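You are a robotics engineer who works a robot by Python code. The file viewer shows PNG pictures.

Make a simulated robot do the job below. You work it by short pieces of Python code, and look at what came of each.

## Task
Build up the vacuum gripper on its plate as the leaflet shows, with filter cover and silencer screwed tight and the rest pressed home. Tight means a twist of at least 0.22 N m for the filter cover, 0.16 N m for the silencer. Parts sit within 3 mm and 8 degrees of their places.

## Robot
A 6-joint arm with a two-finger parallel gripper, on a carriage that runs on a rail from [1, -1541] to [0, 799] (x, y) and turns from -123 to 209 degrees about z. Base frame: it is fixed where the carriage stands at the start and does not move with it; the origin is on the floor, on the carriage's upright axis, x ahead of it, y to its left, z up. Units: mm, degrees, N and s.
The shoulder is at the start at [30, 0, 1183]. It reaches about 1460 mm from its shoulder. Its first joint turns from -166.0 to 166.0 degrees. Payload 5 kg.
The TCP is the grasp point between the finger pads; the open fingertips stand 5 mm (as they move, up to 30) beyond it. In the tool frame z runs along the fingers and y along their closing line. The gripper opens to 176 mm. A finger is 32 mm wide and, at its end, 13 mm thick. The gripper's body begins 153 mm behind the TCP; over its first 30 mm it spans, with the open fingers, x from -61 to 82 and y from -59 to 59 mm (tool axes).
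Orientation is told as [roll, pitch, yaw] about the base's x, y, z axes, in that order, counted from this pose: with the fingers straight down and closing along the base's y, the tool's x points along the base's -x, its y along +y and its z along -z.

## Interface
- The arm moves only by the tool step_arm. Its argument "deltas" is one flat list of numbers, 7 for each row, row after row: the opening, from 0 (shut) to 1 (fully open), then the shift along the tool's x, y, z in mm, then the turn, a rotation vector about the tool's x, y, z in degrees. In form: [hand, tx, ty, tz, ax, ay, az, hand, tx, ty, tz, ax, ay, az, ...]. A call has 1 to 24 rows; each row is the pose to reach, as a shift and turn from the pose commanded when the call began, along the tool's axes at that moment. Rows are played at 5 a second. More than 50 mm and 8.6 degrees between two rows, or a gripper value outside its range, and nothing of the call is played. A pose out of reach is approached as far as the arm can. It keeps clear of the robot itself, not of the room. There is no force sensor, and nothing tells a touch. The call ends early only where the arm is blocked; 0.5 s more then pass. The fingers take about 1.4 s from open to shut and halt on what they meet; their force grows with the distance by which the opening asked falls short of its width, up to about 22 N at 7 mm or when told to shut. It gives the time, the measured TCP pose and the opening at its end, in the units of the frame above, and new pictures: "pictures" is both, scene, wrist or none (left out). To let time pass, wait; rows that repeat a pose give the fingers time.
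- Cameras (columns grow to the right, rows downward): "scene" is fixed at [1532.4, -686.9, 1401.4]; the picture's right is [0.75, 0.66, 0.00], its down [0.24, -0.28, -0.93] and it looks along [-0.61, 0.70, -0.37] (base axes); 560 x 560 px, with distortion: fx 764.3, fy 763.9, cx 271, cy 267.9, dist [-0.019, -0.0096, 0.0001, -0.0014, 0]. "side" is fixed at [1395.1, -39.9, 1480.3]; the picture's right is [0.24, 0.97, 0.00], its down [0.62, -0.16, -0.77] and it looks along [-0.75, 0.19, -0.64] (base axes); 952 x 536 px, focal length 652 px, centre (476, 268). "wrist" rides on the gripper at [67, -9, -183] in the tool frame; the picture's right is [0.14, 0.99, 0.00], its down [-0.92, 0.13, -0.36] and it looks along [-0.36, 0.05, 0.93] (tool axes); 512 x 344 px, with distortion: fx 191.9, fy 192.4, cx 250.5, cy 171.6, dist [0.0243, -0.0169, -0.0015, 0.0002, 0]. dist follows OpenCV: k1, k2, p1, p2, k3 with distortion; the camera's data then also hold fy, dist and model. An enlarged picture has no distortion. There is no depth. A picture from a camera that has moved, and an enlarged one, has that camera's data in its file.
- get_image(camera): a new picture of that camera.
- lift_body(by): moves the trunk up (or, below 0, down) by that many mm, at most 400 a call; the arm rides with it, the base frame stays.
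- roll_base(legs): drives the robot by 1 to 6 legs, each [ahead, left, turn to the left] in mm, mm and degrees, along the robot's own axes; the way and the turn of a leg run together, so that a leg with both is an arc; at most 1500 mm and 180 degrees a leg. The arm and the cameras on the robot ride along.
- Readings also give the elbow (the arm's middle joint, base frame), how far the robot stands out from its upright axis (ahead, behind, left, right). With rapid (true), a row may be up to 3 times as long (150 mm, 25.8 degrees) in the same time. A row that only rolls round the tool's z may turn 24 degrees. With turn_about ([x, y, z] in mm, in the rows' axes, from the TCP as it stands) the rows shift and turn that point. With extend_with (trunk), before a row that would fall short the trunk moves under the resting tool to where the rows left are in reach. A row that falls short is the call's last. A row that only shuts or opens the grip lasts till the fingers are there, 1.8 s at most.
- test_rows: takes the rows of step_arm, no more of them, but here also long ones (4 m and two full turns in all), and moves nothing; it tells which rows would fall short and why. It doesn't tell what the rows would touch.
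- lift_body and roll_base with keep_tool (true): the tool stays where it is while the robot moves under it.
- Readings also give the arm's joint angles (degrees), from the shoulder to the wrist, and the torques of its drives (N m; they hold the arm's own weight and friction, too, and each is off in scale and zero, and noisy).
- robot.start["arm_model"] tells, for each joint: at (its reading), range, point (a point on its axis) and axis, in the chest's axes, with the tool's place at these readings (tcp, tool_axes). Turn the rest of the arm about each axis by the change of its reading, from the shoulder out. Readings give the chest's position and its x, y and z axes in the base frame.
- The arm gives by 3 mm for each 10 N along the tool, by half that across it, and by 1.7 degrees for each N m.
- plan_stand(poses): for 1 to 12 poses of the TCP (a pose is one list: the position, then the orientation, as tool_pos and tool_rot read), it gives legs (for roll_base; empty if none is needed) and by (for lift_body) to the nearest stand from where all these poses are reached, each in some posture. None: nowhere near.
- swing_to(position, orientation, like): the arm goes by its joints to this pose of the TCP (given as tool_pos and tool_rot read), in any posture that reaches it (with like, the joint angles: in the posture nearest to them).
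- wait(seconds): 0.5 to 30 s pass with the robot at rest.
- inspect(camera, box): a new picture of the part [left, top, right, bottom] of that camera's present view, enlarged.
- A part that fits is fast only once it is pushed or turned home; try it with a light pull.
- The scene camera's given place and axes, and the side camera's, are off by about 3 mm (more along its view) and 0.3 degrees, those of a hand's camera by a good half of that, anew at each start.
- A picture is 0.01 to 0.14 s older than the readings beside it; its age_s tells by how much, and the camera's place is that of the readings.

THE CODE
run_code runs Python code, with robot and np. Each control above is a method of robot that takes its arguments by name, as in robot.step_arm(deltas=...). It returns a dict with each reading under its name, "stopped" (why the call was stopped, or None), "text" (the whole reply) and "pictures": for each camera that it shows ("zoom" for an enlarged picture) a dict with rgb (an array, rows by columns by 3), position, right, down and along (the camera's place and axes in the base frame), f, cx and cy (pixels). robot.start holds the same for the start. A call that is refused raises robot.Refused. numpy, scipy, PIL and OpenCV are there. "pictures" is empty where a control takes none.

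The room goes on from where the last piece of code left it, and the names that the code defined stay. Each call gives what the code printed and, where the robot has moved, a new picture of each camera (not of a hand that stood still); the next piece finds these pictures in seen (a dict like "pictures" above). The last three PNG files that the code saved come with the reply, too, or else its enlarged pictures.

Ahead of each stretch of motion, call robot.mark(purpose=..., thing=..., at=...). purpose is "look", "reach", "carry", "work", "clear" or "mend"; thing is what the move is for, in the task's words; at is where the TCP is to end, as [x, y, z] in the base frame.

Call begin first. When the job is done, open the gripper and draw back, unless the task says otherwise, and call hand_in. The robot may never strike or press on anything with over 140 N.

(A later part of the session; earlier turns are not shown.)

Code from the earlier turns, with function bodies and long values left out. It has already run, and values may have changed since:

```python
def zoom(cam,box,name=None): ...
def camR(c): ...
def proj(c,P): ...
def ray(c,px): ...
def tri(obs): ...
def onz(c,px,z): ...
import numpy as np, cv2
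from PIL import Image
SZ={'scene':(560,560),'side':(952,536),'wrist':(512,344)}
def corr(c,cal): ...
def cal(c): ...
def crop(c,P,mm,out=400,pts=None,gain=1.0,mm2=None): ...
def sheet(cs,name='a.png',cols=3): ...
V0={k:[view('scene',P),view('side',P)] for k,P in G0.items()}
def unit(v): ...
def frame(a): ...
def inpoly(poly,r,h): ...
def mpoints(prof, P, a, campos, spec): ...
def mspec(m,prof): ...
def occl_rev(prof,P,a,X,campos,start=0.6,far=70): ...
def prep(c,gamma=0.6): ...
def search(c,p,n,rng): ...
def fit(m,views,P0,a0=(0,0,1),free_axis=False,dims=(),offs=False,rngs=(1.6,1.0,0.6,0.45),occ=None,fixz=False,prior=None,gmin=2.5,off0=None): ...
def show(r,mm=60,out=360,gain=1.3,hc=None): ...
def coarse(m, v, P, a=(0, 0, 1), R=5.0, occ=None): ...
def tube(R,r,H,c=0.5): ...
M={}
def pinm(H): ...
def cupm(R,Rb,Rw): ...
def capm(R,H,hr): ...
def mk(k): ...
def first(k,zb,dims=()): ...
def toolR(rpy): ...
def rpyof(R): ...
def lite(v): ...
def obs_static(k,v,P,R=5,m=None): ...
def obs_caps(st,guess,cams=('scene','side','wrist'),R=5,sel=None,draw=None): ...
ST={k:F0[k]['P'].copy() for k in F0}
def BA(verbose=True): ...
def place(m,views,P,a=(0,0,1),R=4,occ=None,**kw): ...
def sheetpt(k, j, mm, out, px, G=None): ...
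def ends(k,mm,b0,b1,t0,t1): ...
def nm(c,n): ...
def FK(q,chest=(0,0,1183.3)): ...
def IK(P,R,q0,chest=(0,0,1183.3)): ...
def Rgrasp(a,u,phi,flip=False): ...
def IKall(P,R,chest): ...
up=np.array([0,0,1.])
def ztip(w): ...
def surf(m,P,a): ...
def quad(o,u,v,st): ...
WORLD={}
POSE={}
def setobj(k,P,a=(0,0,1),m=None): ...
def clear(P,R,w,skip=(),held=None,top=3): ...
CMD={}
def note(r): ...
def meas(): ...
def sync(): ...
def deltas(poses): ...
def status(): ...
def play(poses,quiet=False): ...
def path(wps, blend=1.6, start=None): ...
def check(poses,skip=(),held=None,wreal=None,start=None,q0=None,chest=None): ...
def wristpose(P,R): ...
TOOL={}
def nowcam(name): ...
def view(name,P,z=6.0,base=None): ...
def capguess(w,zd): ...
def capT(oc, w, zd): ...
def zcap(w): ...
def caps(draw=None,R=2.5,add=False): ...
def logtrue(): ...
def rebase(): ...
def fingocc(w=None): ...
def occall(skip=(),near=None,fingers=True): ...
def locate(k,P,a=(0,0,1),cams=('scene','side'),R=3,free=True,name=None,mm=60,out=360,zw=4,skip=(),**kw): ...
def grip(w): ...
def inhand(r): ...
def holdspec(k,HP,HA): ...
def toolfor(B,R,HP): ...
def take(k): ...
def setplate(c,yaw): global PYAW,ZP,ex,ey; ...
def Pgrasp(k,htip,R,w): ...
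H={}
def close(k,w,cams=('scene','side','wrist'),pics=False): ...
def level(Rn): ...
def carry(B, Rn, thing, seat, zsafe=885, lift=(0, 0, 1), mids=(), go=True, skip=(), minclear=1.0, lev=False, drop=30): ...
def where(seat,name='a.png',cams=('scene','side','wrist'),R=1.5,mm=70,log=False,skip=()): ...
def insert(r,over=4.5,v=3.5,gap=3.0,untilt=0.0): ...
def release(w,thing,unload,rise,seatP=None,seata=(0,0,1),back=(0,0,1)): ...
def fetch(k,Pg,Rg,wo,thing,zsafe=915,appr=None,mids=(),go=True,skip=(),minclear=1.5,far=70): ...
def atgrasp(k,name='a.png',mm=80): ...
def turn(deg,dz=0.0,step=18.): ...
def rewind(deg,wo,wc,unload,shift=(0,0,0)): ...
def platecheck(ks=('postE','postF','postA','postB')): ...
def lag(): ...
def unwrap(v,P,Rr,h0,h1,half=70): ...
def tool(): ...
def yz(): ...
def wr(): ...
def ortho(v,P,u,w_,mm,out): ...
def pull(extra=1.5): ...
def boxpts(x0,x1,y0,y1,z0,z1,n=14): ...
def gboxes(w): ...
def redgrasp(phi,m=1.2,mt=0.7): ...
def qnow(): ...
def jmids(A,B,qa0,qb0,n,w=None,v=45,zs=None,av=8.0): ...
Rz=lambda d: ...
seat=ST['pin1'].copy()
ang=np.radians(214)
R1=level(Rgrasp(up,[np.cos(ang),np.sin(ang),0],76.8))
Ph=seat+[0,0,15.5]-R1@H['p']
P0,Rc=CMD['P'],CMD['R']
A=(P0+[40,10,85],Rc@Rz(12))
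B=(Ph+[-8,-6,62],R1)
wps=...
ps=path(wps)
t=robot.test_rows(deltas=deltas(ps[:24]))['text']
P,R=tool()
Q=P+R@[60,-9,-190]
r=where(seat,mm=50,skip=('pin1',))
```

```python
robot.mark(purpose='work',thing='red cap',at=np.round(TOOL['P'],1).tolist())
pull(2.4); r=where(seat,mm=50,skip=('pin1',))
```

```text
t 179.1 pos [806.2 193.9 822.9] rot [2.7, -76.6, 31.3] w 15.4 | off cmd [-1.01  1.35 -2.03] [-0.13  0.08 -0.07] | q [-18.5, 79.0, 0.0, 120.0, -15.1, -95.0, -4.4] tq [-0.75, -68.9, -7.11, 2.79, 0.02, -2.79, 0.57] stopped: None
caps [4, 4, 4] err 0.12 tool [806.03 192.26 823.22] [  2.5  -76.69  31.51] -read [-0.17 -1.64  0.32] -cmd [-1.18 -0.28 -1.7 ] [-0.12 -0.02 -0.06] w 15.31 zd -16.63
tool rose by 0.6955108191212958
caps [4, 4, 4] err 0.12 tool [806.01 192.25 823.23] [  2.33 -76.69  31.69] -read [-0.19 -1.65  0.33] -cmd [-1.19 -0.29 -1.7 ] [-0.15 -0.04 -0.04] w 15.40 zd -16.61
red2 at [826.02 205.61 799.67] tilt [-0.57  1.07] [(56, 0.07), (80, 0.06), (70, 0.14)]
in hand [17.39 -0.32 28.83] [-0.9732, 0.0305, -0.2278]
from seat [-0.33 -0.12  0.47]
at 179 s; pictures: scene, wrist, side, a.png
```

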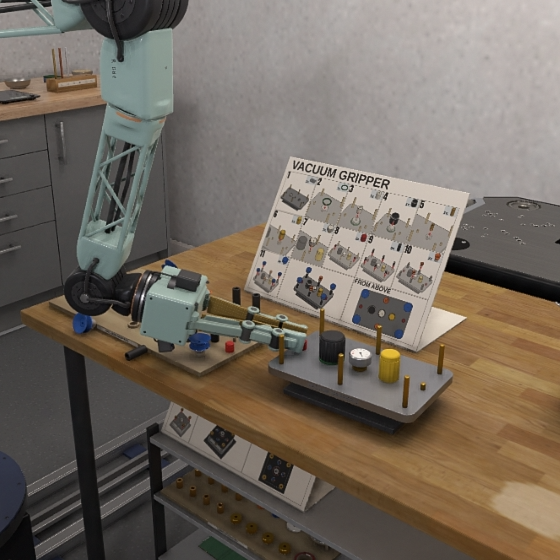

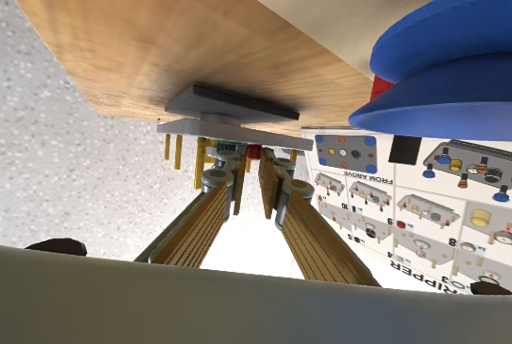

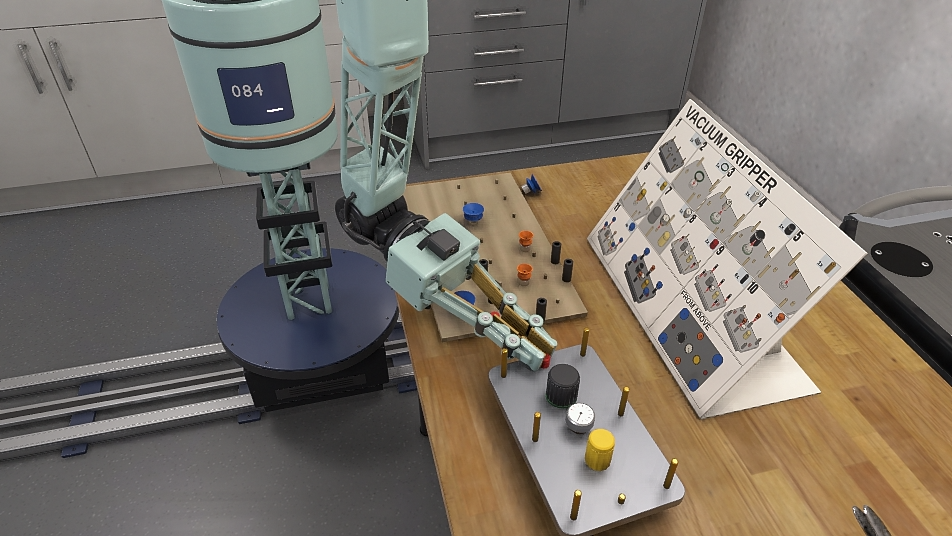

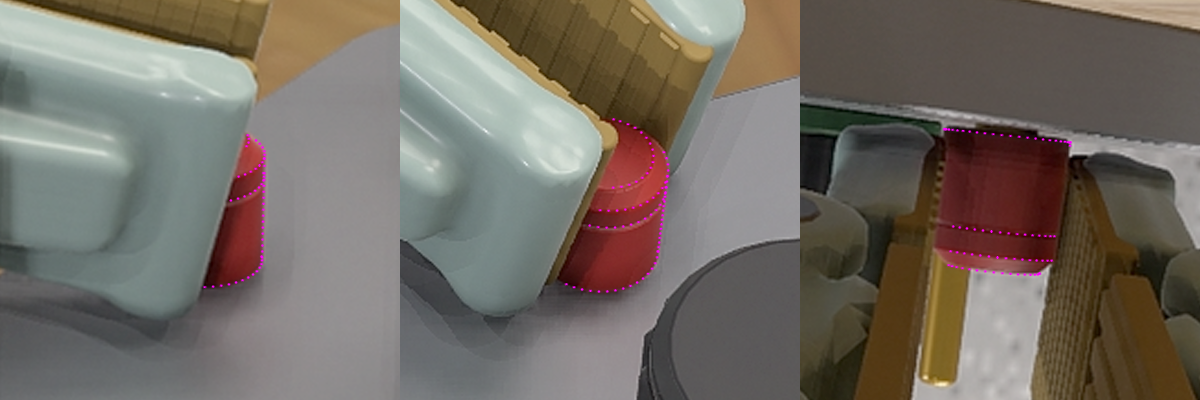

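```python
P0=CMD['P'].copy(); z_home=822.55+0.87
play(path([(np.r_[P0[:2],z_home-5.5],None,None,2.5)],blend=1.0)); r=where(seat,mm=50,skip=('pin1',),name=None); cs=r['pics']
pull(3.2); r=where(seat,mm=50,skip=('pin1',),name=None); sheet(cs+r['pics'],'a.png')
```

```text
t 180.0 pos [806.8 193.8 822.2] rot [3.0, -77.4, 30.9] w 15.4 | off cmd [-0.41  1.25  4.28] [ 0.34 -0.57 -0.18] | q [-18.5, 79.5, 0.0, 119.6, -15.3, -95.8, -4.4] tq [-1.82, -57.7, -6.53, 3.84, 0.52, 1.33, 0.58] stopped: None
caps [4, 4, 4] err 0.14 tool [806.23 192.09 822.3 ] [  2.6  -77.46  31.33] -read [-0.57 -1.71  0.1 ] -cmd [-0.98 -0.46  4.38] [ 0.3  -0.66 -0.14] w 15.47 zd -16.58
red2 at [826.22 205.79 798.98] tilt [-0.67 -0.08] [(58, 0.08), (80, 0.05), (72, 0.11)]
in hand [17.51  0.01 28.72] [-0.9738, 0.0151, -0.2271]
from seat [-0.14  0.06 -0.21]
t 180.6 pos [807.1 193.9 822.5] rot [2.7, -76.6, 31.2] w 15.4 | off cmd [-0.11  1.35 -3.  ] [-0.13  0.08 -0.17] | q [-18.6, 79.0, 0.0, 119.9, -15.1, -94.9, -4.3] tq [-1.63, -71.86, -6.26, 1.52, -0.2, -3.99, 0.92] stopped: None
caps [4, 4, 3] err 0.07 tool [806.64 192.2  822.65] [  2.36 -76.72  31.6 ] -read [-0.46 -1.7   0.15] -cmd [-0.56 -0.34 -2.85] [-0.14 -0.06 -0.11] w 15.39 zd -16.67
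tool rose by 0.3484362911239032
caps [4, 4, 3] err 0.08 tool [806.62 192.21 822.64] [  2.36 -76.72  31.58] -read [-0.48 -1.69  0.14] -cmd [-0.58 -0.34 -2.86] [-0.14 -0.06 -0.12] w 15.40 zd -16.66
red2 at [826.48 205.61 799.25] tilt [-0.02  0.63] [(56, 0.04), (81, 0.05), (70, 0.16)]
in hand [17.26 -0.17 28.69] [-0.9744, 0.0189, -0.2239]
from seat [ 0.13 -0.12  0.06]
at 181 s; pictures: scene, wrist, side, a.png
```

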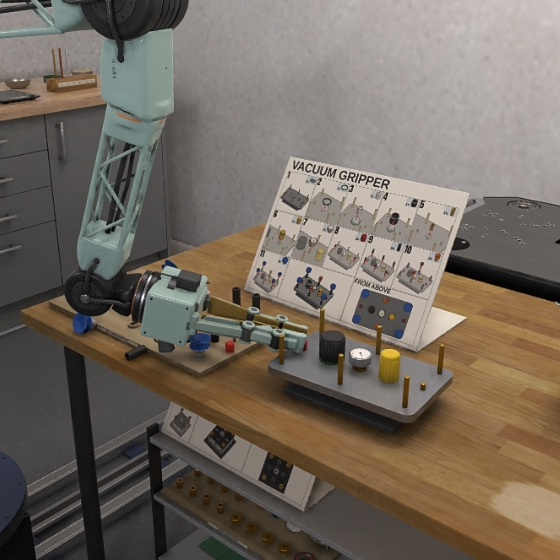

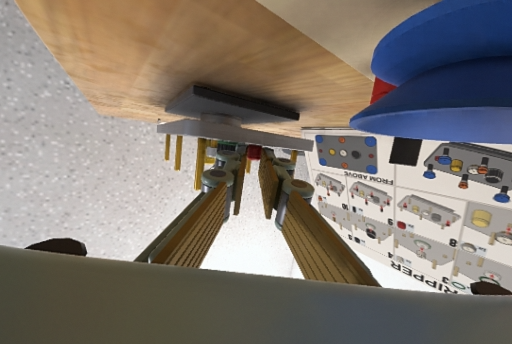

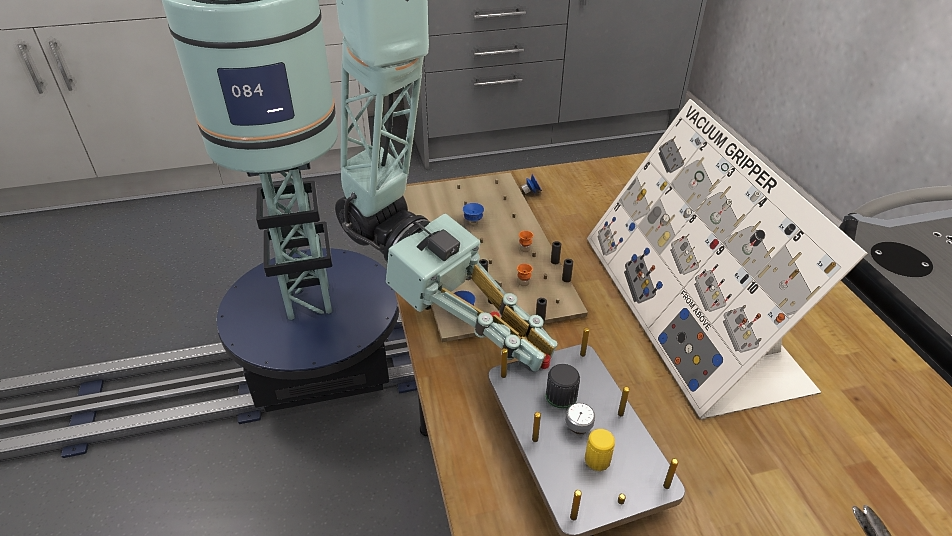

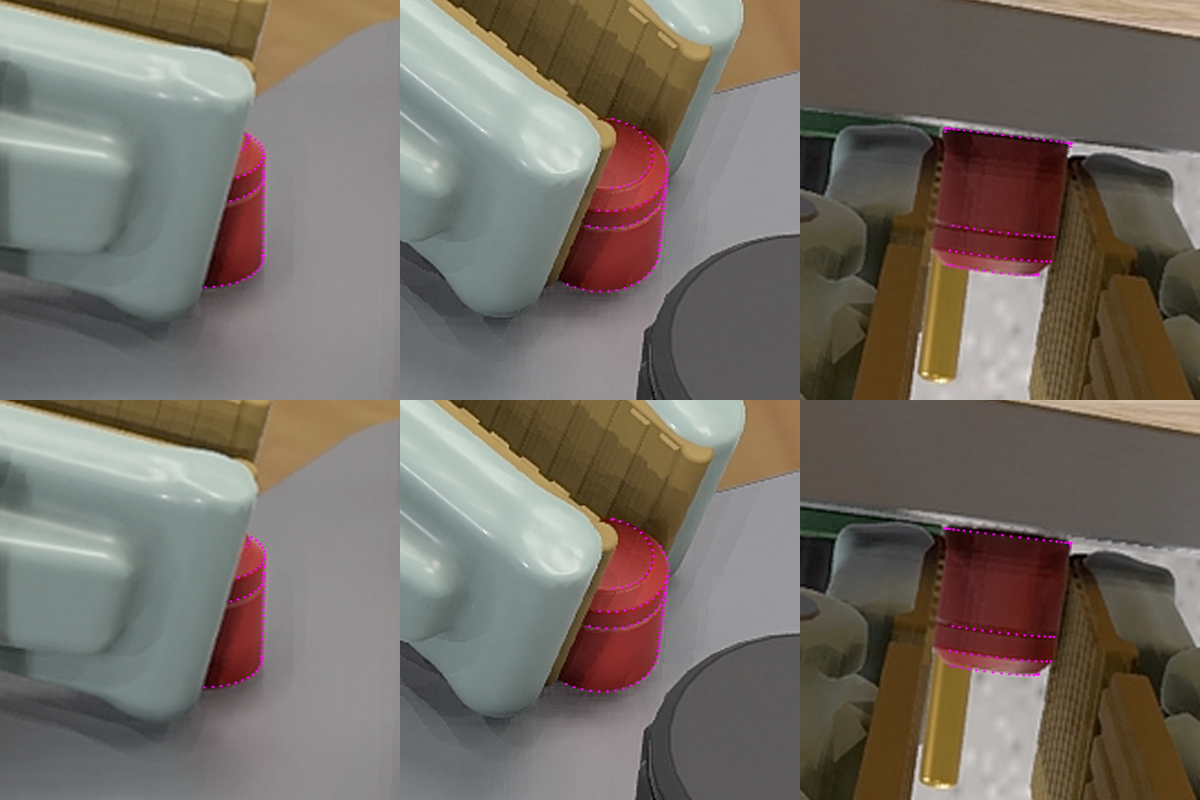

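```python
release(24,'red cap',-1.6,45,seatP=seat)
r=locate('red2',seat,R=0,free=False,skip=('pin1',)); print(r['P']-seat); cs=r['pics']
r=locate('gauge',ST['pinG'],R=0,free=False,skip=('pinG',)); print(r['P']-ST['pinG']); cs+=r['pics']; sheet(cs,'b.png',4)
best=[]
for y in range(16,44,3): best.append((y,clear(Pgrasp('red1',4,toolR([0,0,y]),16),toolR([0,0,y]),24,skip=('red1','tray'),top=2)))
print(best)
```

```text
t 182.5 pos [808.5 191.9 868.7] rot [3.1, -76.8, 31.0] w 23.9 | off cmd [ 1.29 -0.65 -0.2 ] [ 0.05 -0.04  0.02] | q [-18.5, 74.8, 0.0, 123.2, -15.1, -94.2, -4.0] tq [0.1, -68.25, -4.99, 0.41, 0.05, -2.91, 0.63] stopped: None
red2 at [826.27 205.75 799.07] tilt [-0.  0.] [(153, 0.09), (166, 0.06)]
[-0.09  0.02 -0.13]
gauge at [935.94 215.33 799.61] tilt [ 0. -0.] [(233, 0.04), (233, 0.1)]
[ 0.   -0.06  0.42]
[(16, [(5.0, 'blue2', 'finger'), (7.7, 'peg10', 'finger')]), (19, [(6.7, 'blue2', 'finger'), (8.1, 'peg10', 'finger')]), (22, [(8.3, 'blue2', 'finger'), (8.4, 'peg10', 'finger')]), (25, [(8.6, 'peg10', 'finger'), (9.8, 'blue2', 'finger')]), (28, [(8.8, 'peg10', 'finger'), (11.1, 'blue2', 'finger')]), (31, [(8.8, 'peg10', 'finger'), (9.8, 'sp2', 'finger')]), (34, [(8.0, 'sp2', 'finger'), (8.8, 'peg10', 'finger')]), (37, [(6.1, 'sp2', 'finger'), (8.6, 'peg10', 'finger')]), (40, [(4.2, 'sp2', 'finger'), (8.4, 'peg10', 'finger')]), (43, [(2.2, 'sp2', 'finger'), (8.1, 'peg10', 'finger')])]
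at 182 s; pictures: scene, wrist, side, b.png
```

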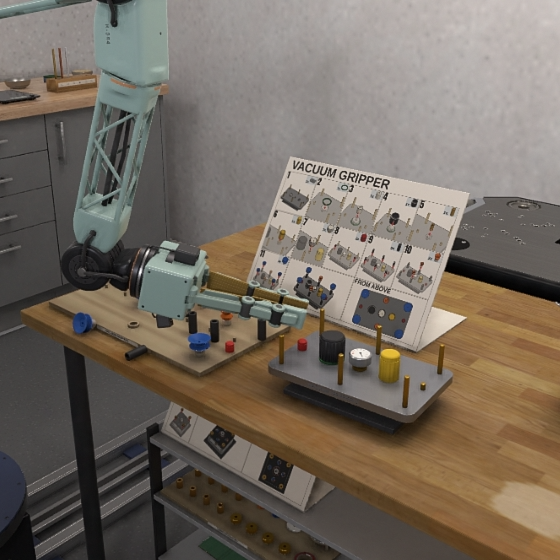

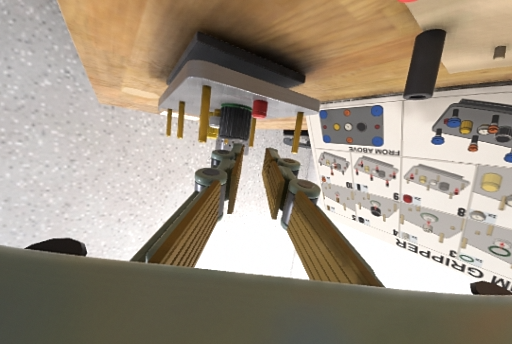

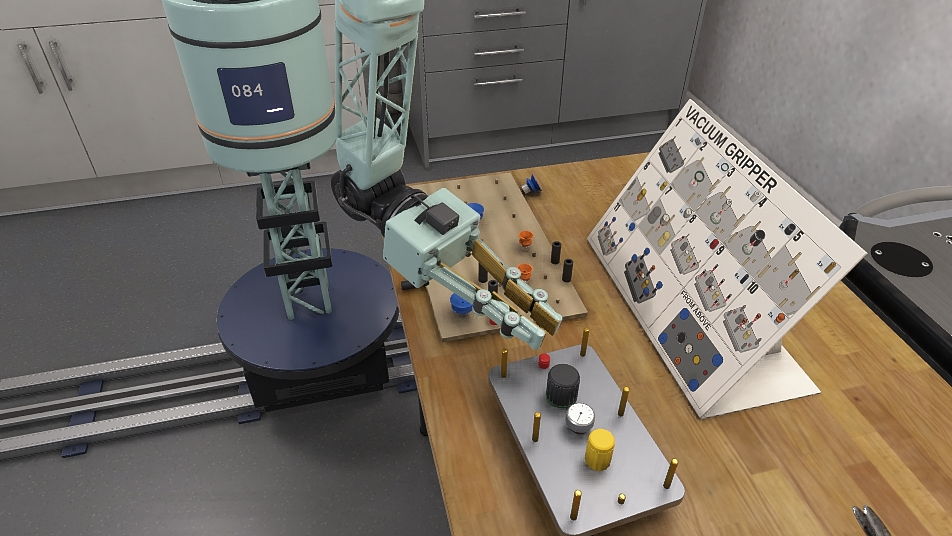

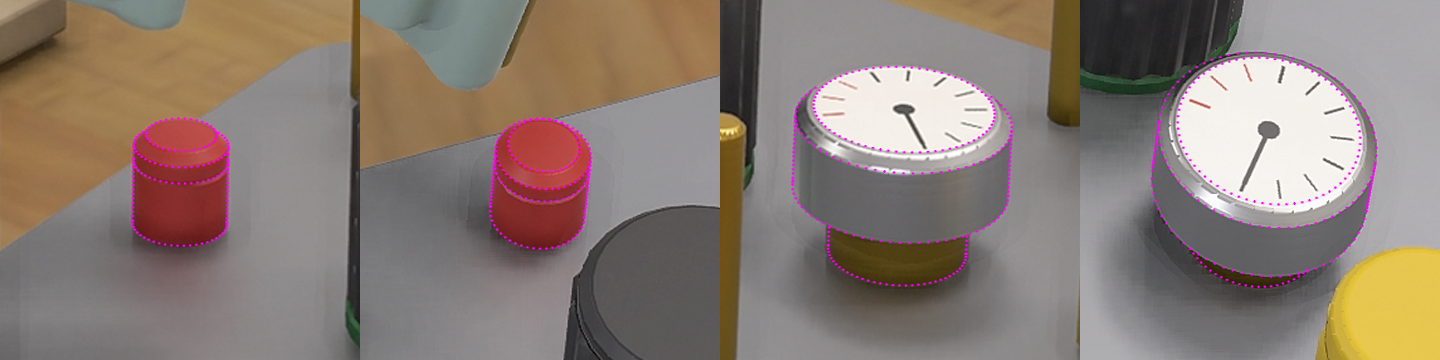

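```python
Rg=toolR([0,0,28]); Pg=Pgrasp('red1',4,Rg,16); P0,Rc=CMD['P'],CMD['R']
A=(P0+[-12,-4,28],Rc); B=(Pg+[6,2,85],Rg)
ps=path([(A[0],None,None,25)]+jmids(A,B,qnow(),np.array([-25,55,110,0,15,0.]),10,w=(24,25),zs=25)+[(Pg+[0,0,55],None,None,30),(Pg+[0,0,20],None,None,22),(Pg,None,None,10)])
q,dm,bad=check(ps,skip=('red1',)); t=robot.test_rows(deltas=deltas(ps[:24]))['text']; print(t,q)
assert dm>2 and not bad and t.startswith('every')
robot.mark(purpose='reach',thing='red cap',at=np.round(Pg,1).tolist()); play(ps); atgrasp('red1',mm=60)
import os; fs=sorted(os.listdir('.')); print(len(fs),fs[:5],fs[-8:])
```

```text
qa [-18.  72. 126. -15. -95.  -4.] qb [-27.  52. 108.  -0.  20.  -1.]
18 rows; q min [-27.  51. 107. -16. -94.  -4.] max [-18.  74. 127.  -0.  18.  11.] step [ 1.  5.  3. 15. 13. 14.]  
  clear [(3.9, 'tray', 'finger', 17), (8.3, 'peg10', 'finger', 16), (10.9, 'postA', 'finger', 0), (11.1, 'blue2', 'finger', 14), (11.5, 'sp2', 'finger', 17)]
every row is in reach [-26.63  59.22 106.87  -0.01  13.91  -1.35]
t 187.2 pos [689.5 172.8 792.1] rot [0.1, -0.1, 27.9] w 23.9 | off cmd [-0.26  0.46 -2.06] [ 0.14 -0.04 -0.1 ] | q [-26.6, 59.3, 0.0, 106.8, 0.2, 13.8, -1.5] tq [-0.69, -71.97, -7.0, -7.15, 0.26, 0.43, 0.66] stopped: None
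caps [2, 4, 4] err 0.07 tool [689.84 172.05 793.62] [ 0.06 -0.07 27.97] -read [ 0.34 -0.75  1.52] -cmd [ 0.07 -0.29 -0.54] [ 0.09 -0.03 -0.03] w 24.28 zd -15.93
part in tool [-0.03  0.26 32.65] [-0.001, 0.001, -1.0]
10 ['.link', '.mark', '.new', '.shown', 'a.png'] ['.new', '.shown', 'a.png', 'b.png', 'c.png', 'now.json', 'pics', 'printed.txt']
at 187 s; pictures: scene, wrist, side, a.png
```

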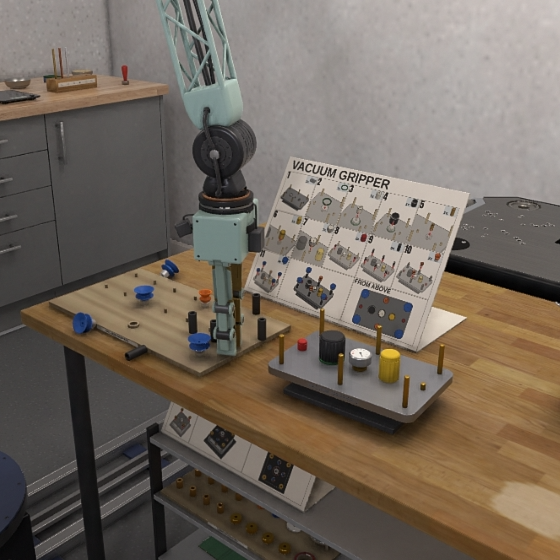

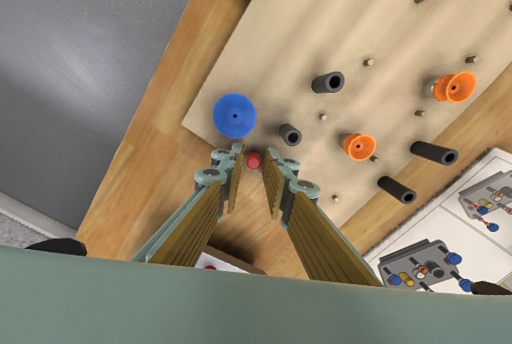

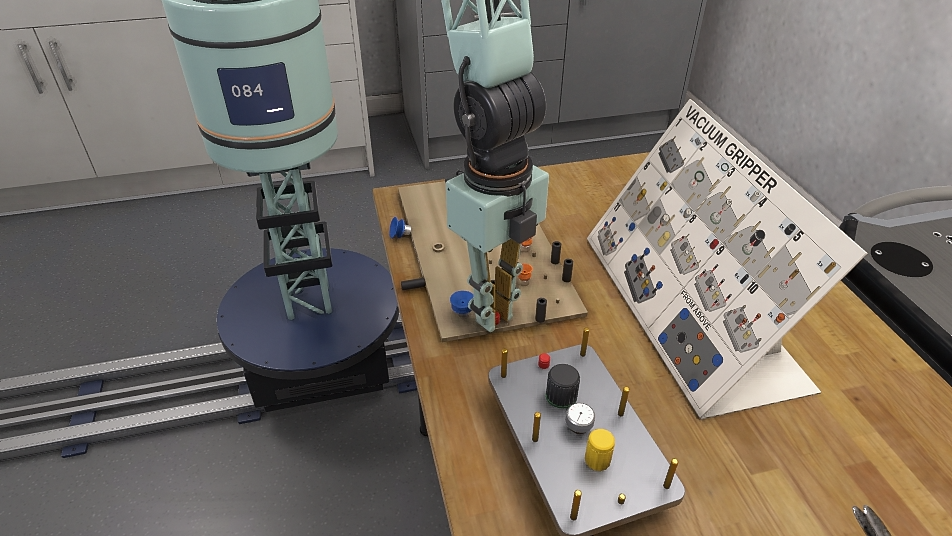

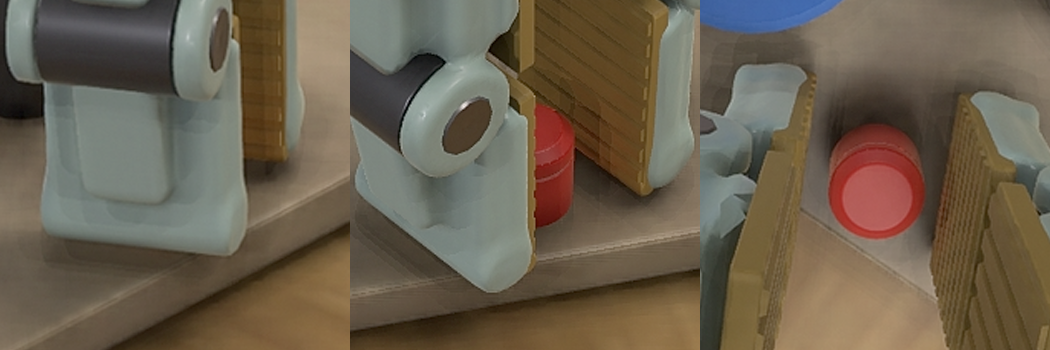

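```python
def close2(k,w):
    grip(w); P,R=caps(); P0,a0=POSE[k]; p=R.T@(P0-P); p[1]=0; a=R.T@a0; a[1]=0
    H.update(k=k,p=p,a=unit(a)); print('held',p,unit(a).round(4).tolist()); take(k)
def where(seat,name='a.png',cams=('scene','side','wrist'),R=0,mm=70,log=False,skip=(),free=True,prior=None):
    P,Rm=caps()
    if log: logtrue()
    r=locate(H['k'],P+Rm@H['p'],Rm@H['a'],cams=cams,R=R,name=name,mm=mm,out=360,skip=skip,free=free,prior=prior); r['hp'],r['ha']=inhand(r); r['d3']=r['P']-seat; print('from seat',r['d3'],'by hand',P+Rm@H['p']-seat); return r
close2('red1',5)
seat=ST['pin2'].copy()
carry(seat+[0,0.1,15],toolR([0,0,-18]),'red cap',seat,drop=45,zsafe=875)
r=where(seat,log=True,mm=50,free=False)
```

```text
t 187.7 pos [689.7 172.  794. ] rot [0.1, -0.1, 27.9] w 15.7 | off cmd [-0.06 -0.34 -0.16] [ 0.14 -0.04 -0.1 ] | q [-26.6, 59.3, 0.0, 106.9, 0.2, 13.8, -1.5] tq [-1.56, -68.93, -5.98, -7.36, 0.25, 0.38, 0.79] stopped: None
caps [2, 4, 4] err 0.06 tool [689.57 171.91 794.26] [ 0.03 -0.11 27.93] -read [-0.13 -0.09  0.26] -cmd [-0.2  -0.43  0.1 ] [ 0.08 -0.09 -0.07] w 15.30 zd -16.61
held [-0.31  0.   33.29] [-0.002, 0.0, -1.0]
16 rows; q min [-27.  53.  38.  -0.  15.  -1.] max [-21.  79. 108.   0.  64.  39.] step [ 1.  4. 10.  0.  6.  6.]  
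  clear [(3.9, 'pin2', 'held', 15), (9.7, 'tray', 'held', 0), (11.1, 'blue2', 'finger', 0), (13.1, 'sp2', 'finger', 0), (14.3, 'peg10', 'finger', 0)]
t 191.5 pos [1045.4  224.6  847.2] rot [0.2, 0.0, -17.9] w 15.7 | off cmd [ 0.19 -0.64 -0.29] [ 0.19 -0.06  0.1 ] | q [-20.7, 79.2, 0.0, 38.2, 0.2, 62.5, 38.4] tq [0.11, -90.88, -5.91, -21.53, 0.44, 0.4, 0.65] stopped: None
caps [4, 4, 4] err 0.05 tool [1044.91  224.98  847.6 ] [  0.15   0.12 -17.86] -read [-0.49  0.38  0.4 ] -cmd [-0.31 -0.26  0.11] [0.18 0.07 0.14] w 15.20 zd -16.60
red1 at [1045.1   225.03  814.76] tilt [ 0.17 -0.22] [(37, 0.12), (72, 0.12), (88, 0.13)]
in hand [-0.24  0.02 32.84] [-0.002, -0.0, -1.0]
from seat [-0.4  -0.02 15.56] by hand [-0.34 -0.05 15.11]
at 192 s; pictures: scene, wrist, side, a.png
```

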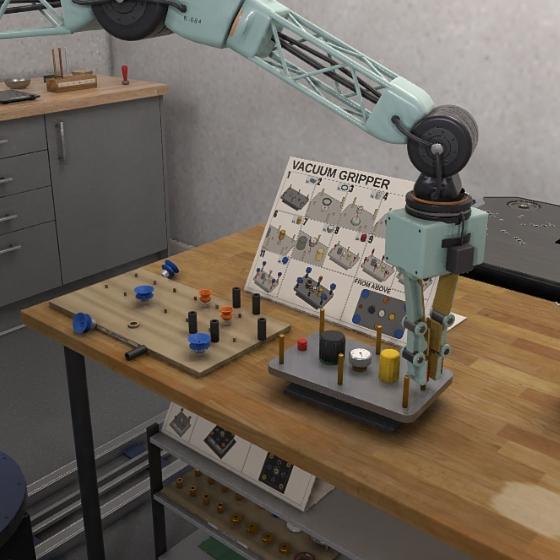

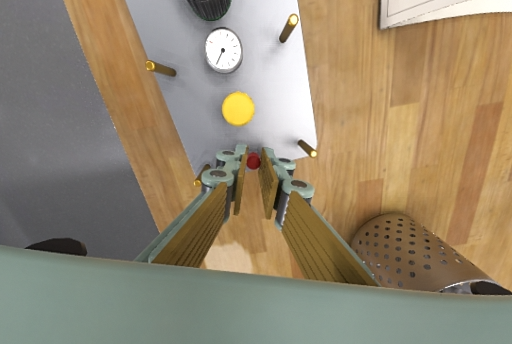

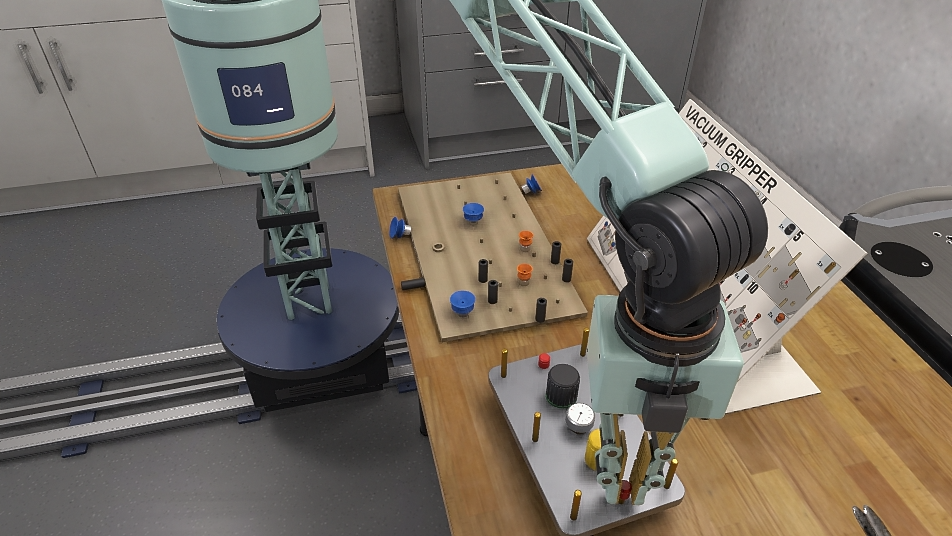

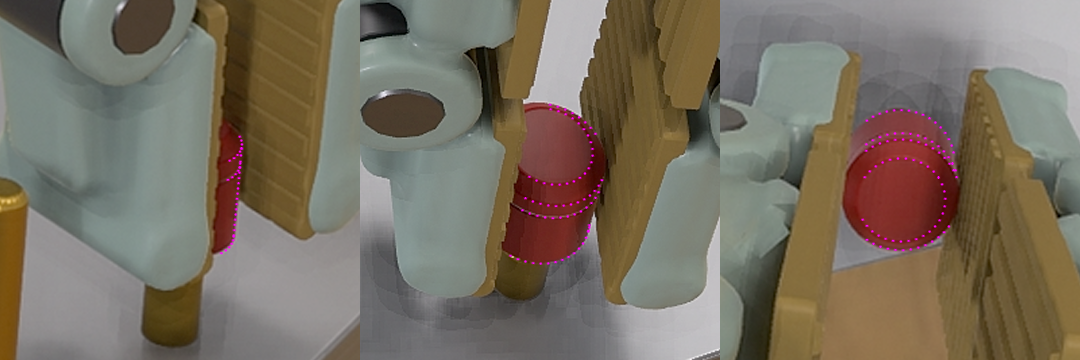

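```python
r['d3'][2]=15.3
insert(r,over=3.7,v=3,gap=2); r=where(seat,mm=50,skip=('pin2',),free=False,name=None); cs=r['pics']
robot.mark(purpose='work',thing='red cap',at=np.round(TOOL['P'],1).tolist())
pull(2.2); r=where(seat,mm=50,skip=('pin2',),free=False,name=None); sheet(cs+r['pics'],'a.png')
```

```text
t 193.5 pos [1045.7  225.8  832.3] rot [0.3, -0.1, -17.8] w 15.7 | off cmd [0.08 0.54 3.81] [ 0.25 -0.19  0.2 ] | q [-20.7, 80.5, 0.0, 37.3, 0.2, 62.0, 38.4] tq [-0.29, -81.68, -6.32, -20.12, 0.37, 0.38, 0.66] stopped: None
caps [4, 4, 4] err 0.04 tool [1045.54  225.01  831.56] [  0.23  -0.03 -17.81] -read [-0.16 -0.79 -0.74] -cmd [-0.08 -0.25  3.07] [ 0.2  -0.1   0.19] w 15.19 zd -16.62
red1 at [1045.78  225.09  798.74] tilt [ 0.01 -0.24] [(37, 0.06), (70, 0.12), (89, 0.13)]
in hand [-0.19  0.02 32.82] [-0.002, -0.0, -1.0]
from seat [ 0.28  0.04 -0.45] by hand [ 0.38 -0.01 -0.93]
t 194.3 pos [1046.1  224.8  833.2] rot [0.2, 0.1, -17.9] w 15.7 | off cmd [ 0.48 -0.46 -0.56] [0.22 0.03 0.1 ] | q [-20.7, 80.3, 0.0, 37.3, 0.2, 62.3, 38.4] tq [-1.23, -90.62, -5.94, -20.86, 0.3, 0.3, 0.82] stopped: None
caps [4, 4, 4] err 0.03 tool [1045.48  225.05  833.92] [  0.18   0.08 -17.85] -read [-0.62  0.25  0.72] -cmd [-0.14 -0.21  0.16] [0.19 0.03 0.15] w 15.18 zd -16.60
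tool rose by 2.359944393469391
caps [4, 4, 4] err 0.03 tool [1045.48  225.05  833.92] [  0.18   0.08 -17.84] -read [-0.62  0.25  0.72] -cmd [-0.14 -0.21  0.16] [0.2  0.02 0.16] w 15.18 zd -16.61
red1 at [1045.68  225.16  801.1 ] tilt [ 0.13 -0.23] [(37, 0.07), (71, 0.11), (89, 0.13)]
in hand [-0.2   0.07 32.82] [-0.002, 0.0, -1.0]
from seat [0.17 0.12 1.91] by hand [0.25 0.02 1.43]
at 194 s; pictures: scene, wrist, side, a.png
```

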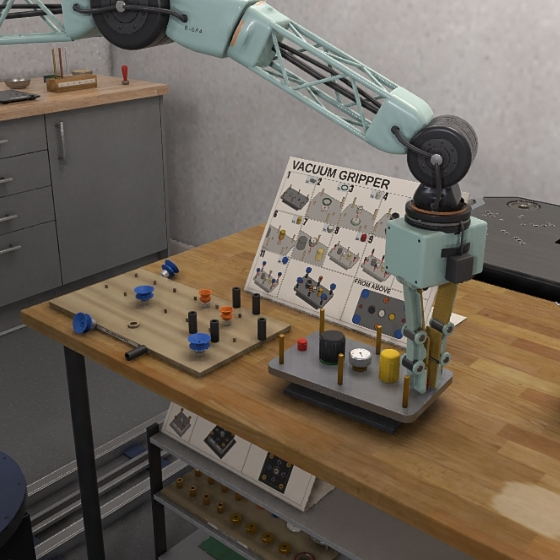

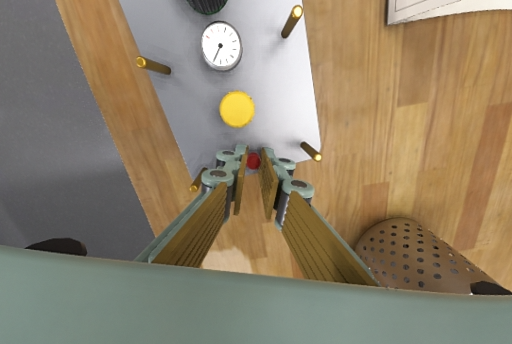

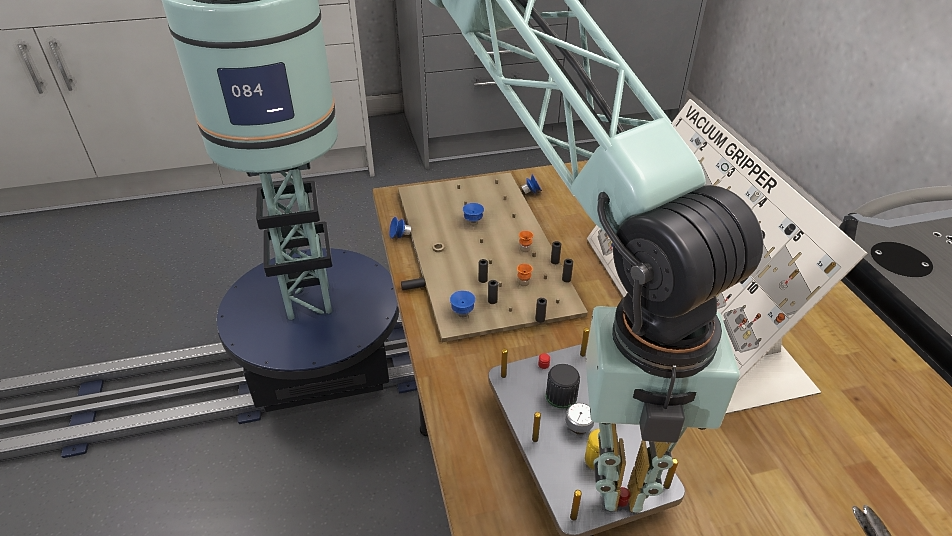

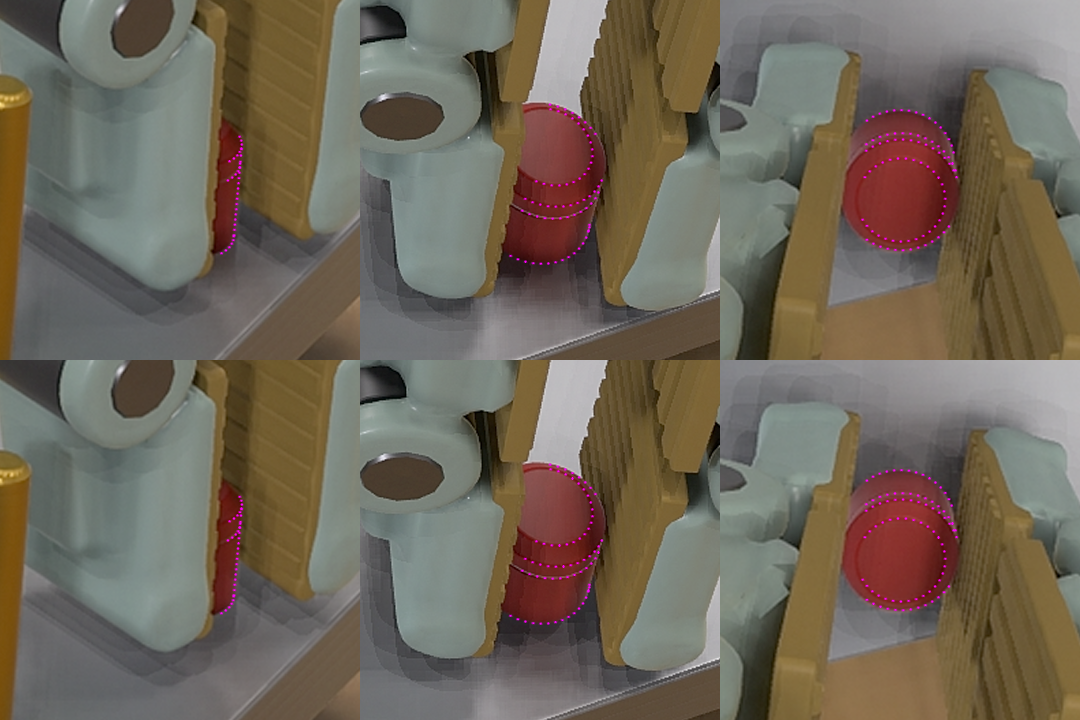

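```python
P0=CMD['P'].copy()
play(path([(np.r_[P0[:2],831.7-6.5],None,None,2.8)],blend=1.0)); r=where(seat,mm=50,skip=('pin2',),free=False,name=None); cs=r['pics']
platecheck(('postA','postC','postE'))
pull(2.2); r=where(seat,mm=50,skip=('pin2',),free=False,name=None); sheet(cs+r['pics'],'a.png')
```

```text
t 195.3 pos [1046.5  226.2  831.2] rot [0.2, 0.1, -17.8] w 15.7 | off cmd [0.88 0.94 6.  ] [0.22 0.03 0.2 ] | q [-20.7, 80.6, 0.0, 36.9, 0.2, 62.5, 38.4] tq [-0.93, -78.19, -6.46, -18.94, 0.56, -0.45, 0.66] stopped: None
caps [4, 4, 4] err 0.05 tool [1045.2   225.04  831.59] [  0.13   0.14 -17.82] -read [-1.3  -1.16  0.39] -cmd [-0.42 -0.22  6.39] [0.17 0.09 0.18] w 15.18 zd -16.62
red1 at [1045.34  225.04  798.89] tilt [ 0.2 -0.2] [(37, 0.04), (70, 0.11), (89, 0.22)]
in hand [-0.21 -0.04 32.7 ] [-0.002, -0.0, -1.0]
from seat [-0.17 -0.01 -0.3 ] by hand [-0.07 -0.   -0.89]
plate [('postA', [-0.03, 0.06, 0.15], 175, 184), ('postC', [-0.01, 0.02, 0.28], 174, 184), ('postE', [-0.04, -0.01, 0.24], 176, 183)]
t 195.9 pos [1046.5  226.1  831.2] rot [0.2, 0.1, -17.8] w 15.7 | off cmd [ 0.88  0.84 -2.59] [0.22 0.03 0.2 ] | q [-20.7, 80.4, 0.0, 37.4, 0.2, 62.1, 38.4] tq [-0.56, -93.79, -6.57, -23.78, 0.36, 0.75, 0.67] stopped: None
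caps [4, 4, 4] err 0.07 tool [1045.23  225.02  831.63] [  0.16   0.06 -17.87] -read [-1.27 -1.08  0.43] -cmd [-0.39 -0.24 -2.16] [0.17 0.01 0.13] w 15.19 zd -16.61
tool rose by 0.036741555616117694
caps [4, 4, 4] err 0.05 tool [1045.17  225.01  831.65] [  0.17   0.09 -17.82] -read [-1.33 -1.09  0.45] -cmd [-0.44 -0.25 -2.14] [0.19 0.04 0.18] w 15.18 zd -16.62
red1 at [1045.34  225.03  798.87] tilt [ 0.15 -0.22] [(37, 0.06), (71, 0.11), (89, 0.17)]
in hand [-0.21 -0.03 32.78] [-0.002, -0.0, -1.0]
from seat [-0.16 -0.02 -0.32] by hand [-0.06 -0.02 -0.84]
at 196 s; pictures: scene, wrist, side, a.png
```

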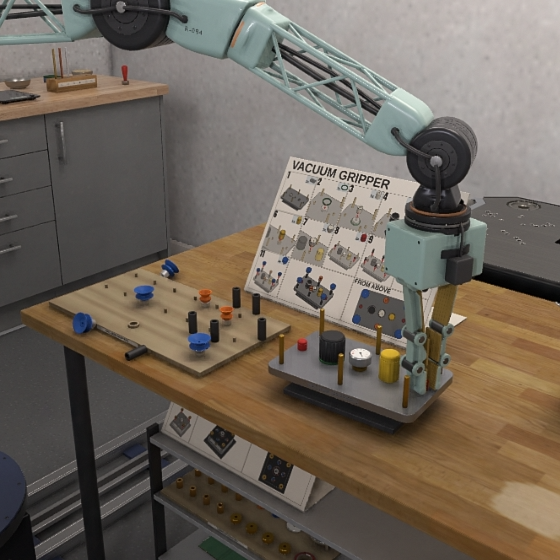

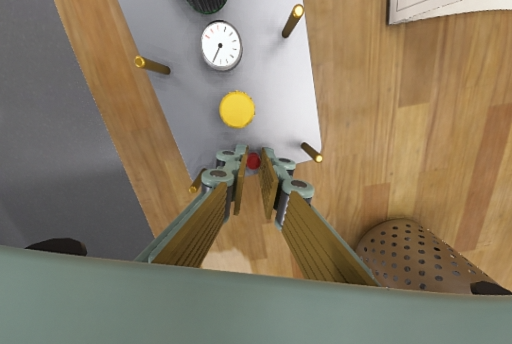

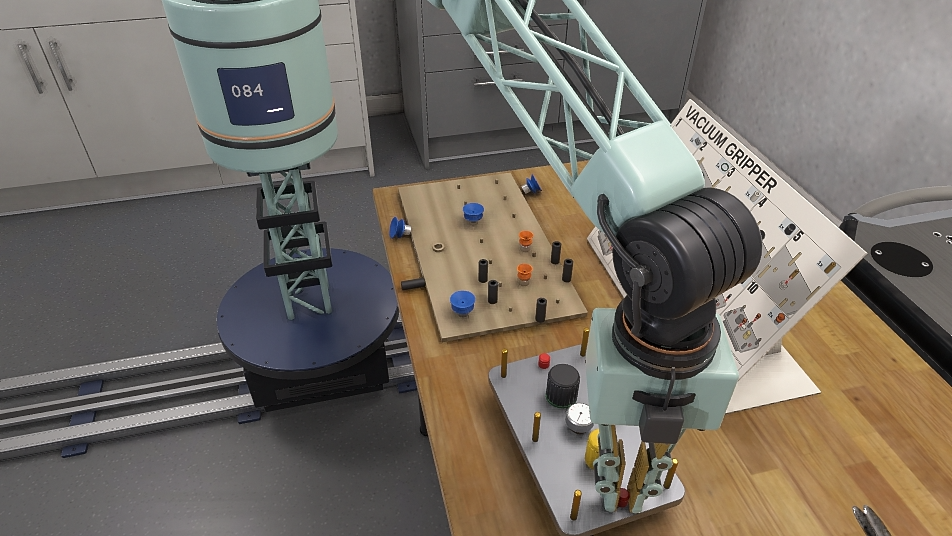

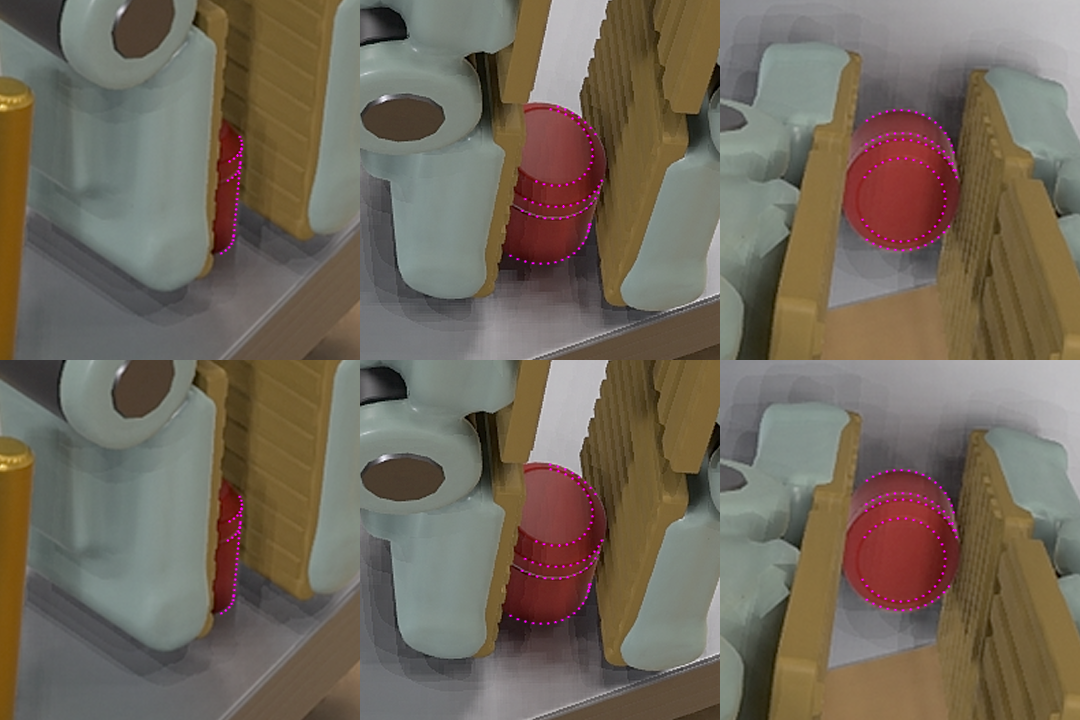

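```python
fs=sorted(os.listdir('pics')); print(len(fs),fs[:6],fs[-4:])
im=Image.open('pics/'+[f for f in fs if 'zoom' in f][300]); print(im.info)
```

```text
2698 ['000_scene.json', '000_scene.png', '000_side.json', '000_side.png', '000_wrist.json', '000_wrist.png'] ['998_zoom.json', '998_zoom.png', '999_zoom.json', '999_zoom.png']
Traceback (most recent call last):
  File "code77", line 3, in <module>
    im=Image.open('pics/'+[f for f in fs if 'zoom' in f][300]); print(im.info)
PIL.UnidentifiedImageError: cannot identify image file 'pics/1061_zoom.json'
at 196 s; pictures: none, as the robot has not moved
```

```python
import json
print(open('pics/998_zoom.json').read())
ids=sorted({(int(f.split('_')[0]),f.split('_')[1].split('.')[0]) for f in fs})
def loadpic(i,kind='zoom'):
    j=json.load(open('pics/%03d_%s.json'%(i,kind))); return j
rows=[]
for i,kd in ids:
    if kd!='zoom': rows.append((i,kd))
print(rows[:70])
```

```text
{"position": [1395.1, -39.9, 1480.3], "right": [0.2433, 0.97, 0.0], "down": [0.6183, -0.1551, -0.7705], "along": [-0.7474, 0.1874, -0.6374], "f": 3911.6, "cx": -365.9, "cy": -525.9, "age_s": 0.023}
[(0, 'scene'), (0, 'side'), (0, 'wrist'), (1, 'scene'), (1, 'side'), (1, 'wrist'), (93, 'wrist'), (97, 'wrist'), (99, 'wrist'), (120, 'wrist'), (131, 'wrist'), (161, 'scene'), (163, 'scene'), (163, 'side'), (163, 'wrist'), (170, 'wrist'), (177, 'scene'), (177, 'side'), (177, 'wrist'), (228, 'scene'), (228, 'side'), (228, 'wrist'), (245, 'scene'), (245, 'side'), (245, 'wrist'), (262, 'scene'), (262, 'side'), (262, 'wrist'), (299, 'scene'), (299, 'side'), (299, 'wrist'), (332, 'scene'), (332, 'side'), (332, 'wrist'), (351, 'scene'), (351, 'side'), (351, 'wrist'), (368, 'scene'), (368, 'side'), (368, 'wrist'), (401, 'scene'), (401, 'side'), (401, 'wrist'),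 (418, 'scene'), (418, 'side'), (418, 'wrist'), (422, 'scene'), (422, 'side'), (422, 'wrist'), (442, 'scene'), (442, 'side'), (442, 'wrist'), (475, 'scene'), (475, 'side'), (475, 'wrist'), (492, 'scene'), (492, 'side'), (492, 'wrist'), (509, 'scene'), (509, 'side'), (509, 'wrist'), (522, 'scene'), (522, 'side'), (522, 'wrist'), (552, 'scene'), (552, 'side'), (552, 'wrist'), (614, 'scene'), (614, 'side'), (614, 'wrist')]
at 196 s; pictures: none, as the robot has not moved
```

```python
def loadpic(i):
    j=json.load(open('pics/%03d_zoom.json'%i)); c={k:(np.array(v) if isinstance(v,list) else v) for k,v in j.items()}
    c['name']='scene' if abs(c['position'][0]-1532.4)<1 else 'side' if abs(c['position'][0]-1395.1)<1 else 'wrist'
    c['rgb']=np.array(Image.open('pics/%03d_zoom.png'%i).convert('RGB')); return c
def centred(P,lo,hi,tol=12):
    out=[]
    for i,kd in ids:
        if kd=='zoom' and lo<=i<=hi:
            j=json.load(open('pics/%03d_zoom.json'%i)); c={k:(np.array(v) if isinstance(v,list) else v) for k,v in j.items()}
            nme='scene' if abs(c['position'][0]-1532.4)<1 else 'side' if abs(c['position'][0]-1395.1)<1 else None
            if nme is None: continue
            c['name']=nme; u=proj(cal(c),P)
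            if np.linalg.norm(u-np.array(SZ[nme])/2)<tol: out.append((i,nme))
    return out
print(centred(ST['boss1']+[0,0,12.3+12.6],400,430),centred(ST['boss2']+[0,0,14],600,800,6))
vw=[loadpic(i) for i,_ in centred(ST['boss1']+[0,0,12.3+12.6],419,422)]
M['white']['circ']=[2,4,5]
t0=fit(M['white'],V0['white'],ST['white'],dims=('R','r','H'),rngs=(1,.6,.4)); print('tray',t0['P']-ST['white'],t0['d'],t0['q'])
w1=fit(M['white'],vw,ST['boss1']+[0,0,12.2],rngs=(1,.6,.4)); print('white',w1['P']-ST['boss1'],w1['q'])
def occB(X,cp):
    return occl_rev(M['boss1']['prof'](M['boss1']['d']),ST['boss1'],up,X,cp)|occl_rev(M['white']['prof'](M['white']['d']),ST['boss1']+[0,0,12],up,X,cp)|occl_rev(M['post']['prof'](M['post']['d']),ST['postC'],up,X,cp,far=110)
ringm={'d':dict(R=21.4,r=16.5,H=4.,c=.7),'prof':lambda d:[(d['r'],0),(d['R']-d['c'],0),(d['R'],d['c']),(d['R'],d['H']-d['c']),(d['R']-d['c'],d['H']),(d['r']+d['c'],d['H']),(d['r'],d['H']-d['c'])],'circ':[2,3,6],'sil':[2]}
g0=fit(ringm,V0['ring'],ST['ring'],dims=('R','r','H','c'),rngs=(1,.6,.4)); print('ring tray',g0['P']-ST['ring'],g0['d'],g0['q']); ringm['d']=g0['d']
g1=fit(ringm,vw,ST['boss1'],occ=occB,rngs=(1,.6,.4)); print('ring',g1['P']-ST['boss1'],g1['q'])
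sheet(show(w1,50,420,hc=3)+show(g1,50,420,hc=6),'a.png',2)
```

```text
[(415, 'scene'), (416, 'side'), (420, 'scene'), (421, 'side')] [(728, 'scene'), (729, 'side'), (733, 'scene'), (734, 'side')]
tray [-0.02  0.03  0.23] {'R': np.float64(11.018266335937081), 'r': np.float64(4.333296734826549), 'H': np.float64(25.23401847407327), 'c': 0.5} [(183, 0.07), (182, 0.06)]
white [-0.36  0.24 12.12] [(169, 0.08), (159, 0.07)]
ring tray [ 0.07 -0.06 -0.21] {'R': np.float64(20.913090106688347), 'r': np.float64(16.51919827551621), 'H': np.float64(4.065102795983674), 'c': np.float64(0.5346835890023132)} [(139, 0.06), (161, 0.05)]
ring [-0.21 -0.14 -0.31] [(88, 0.07), (141, 0.06)]
at 196 s; pictures: a.png
```

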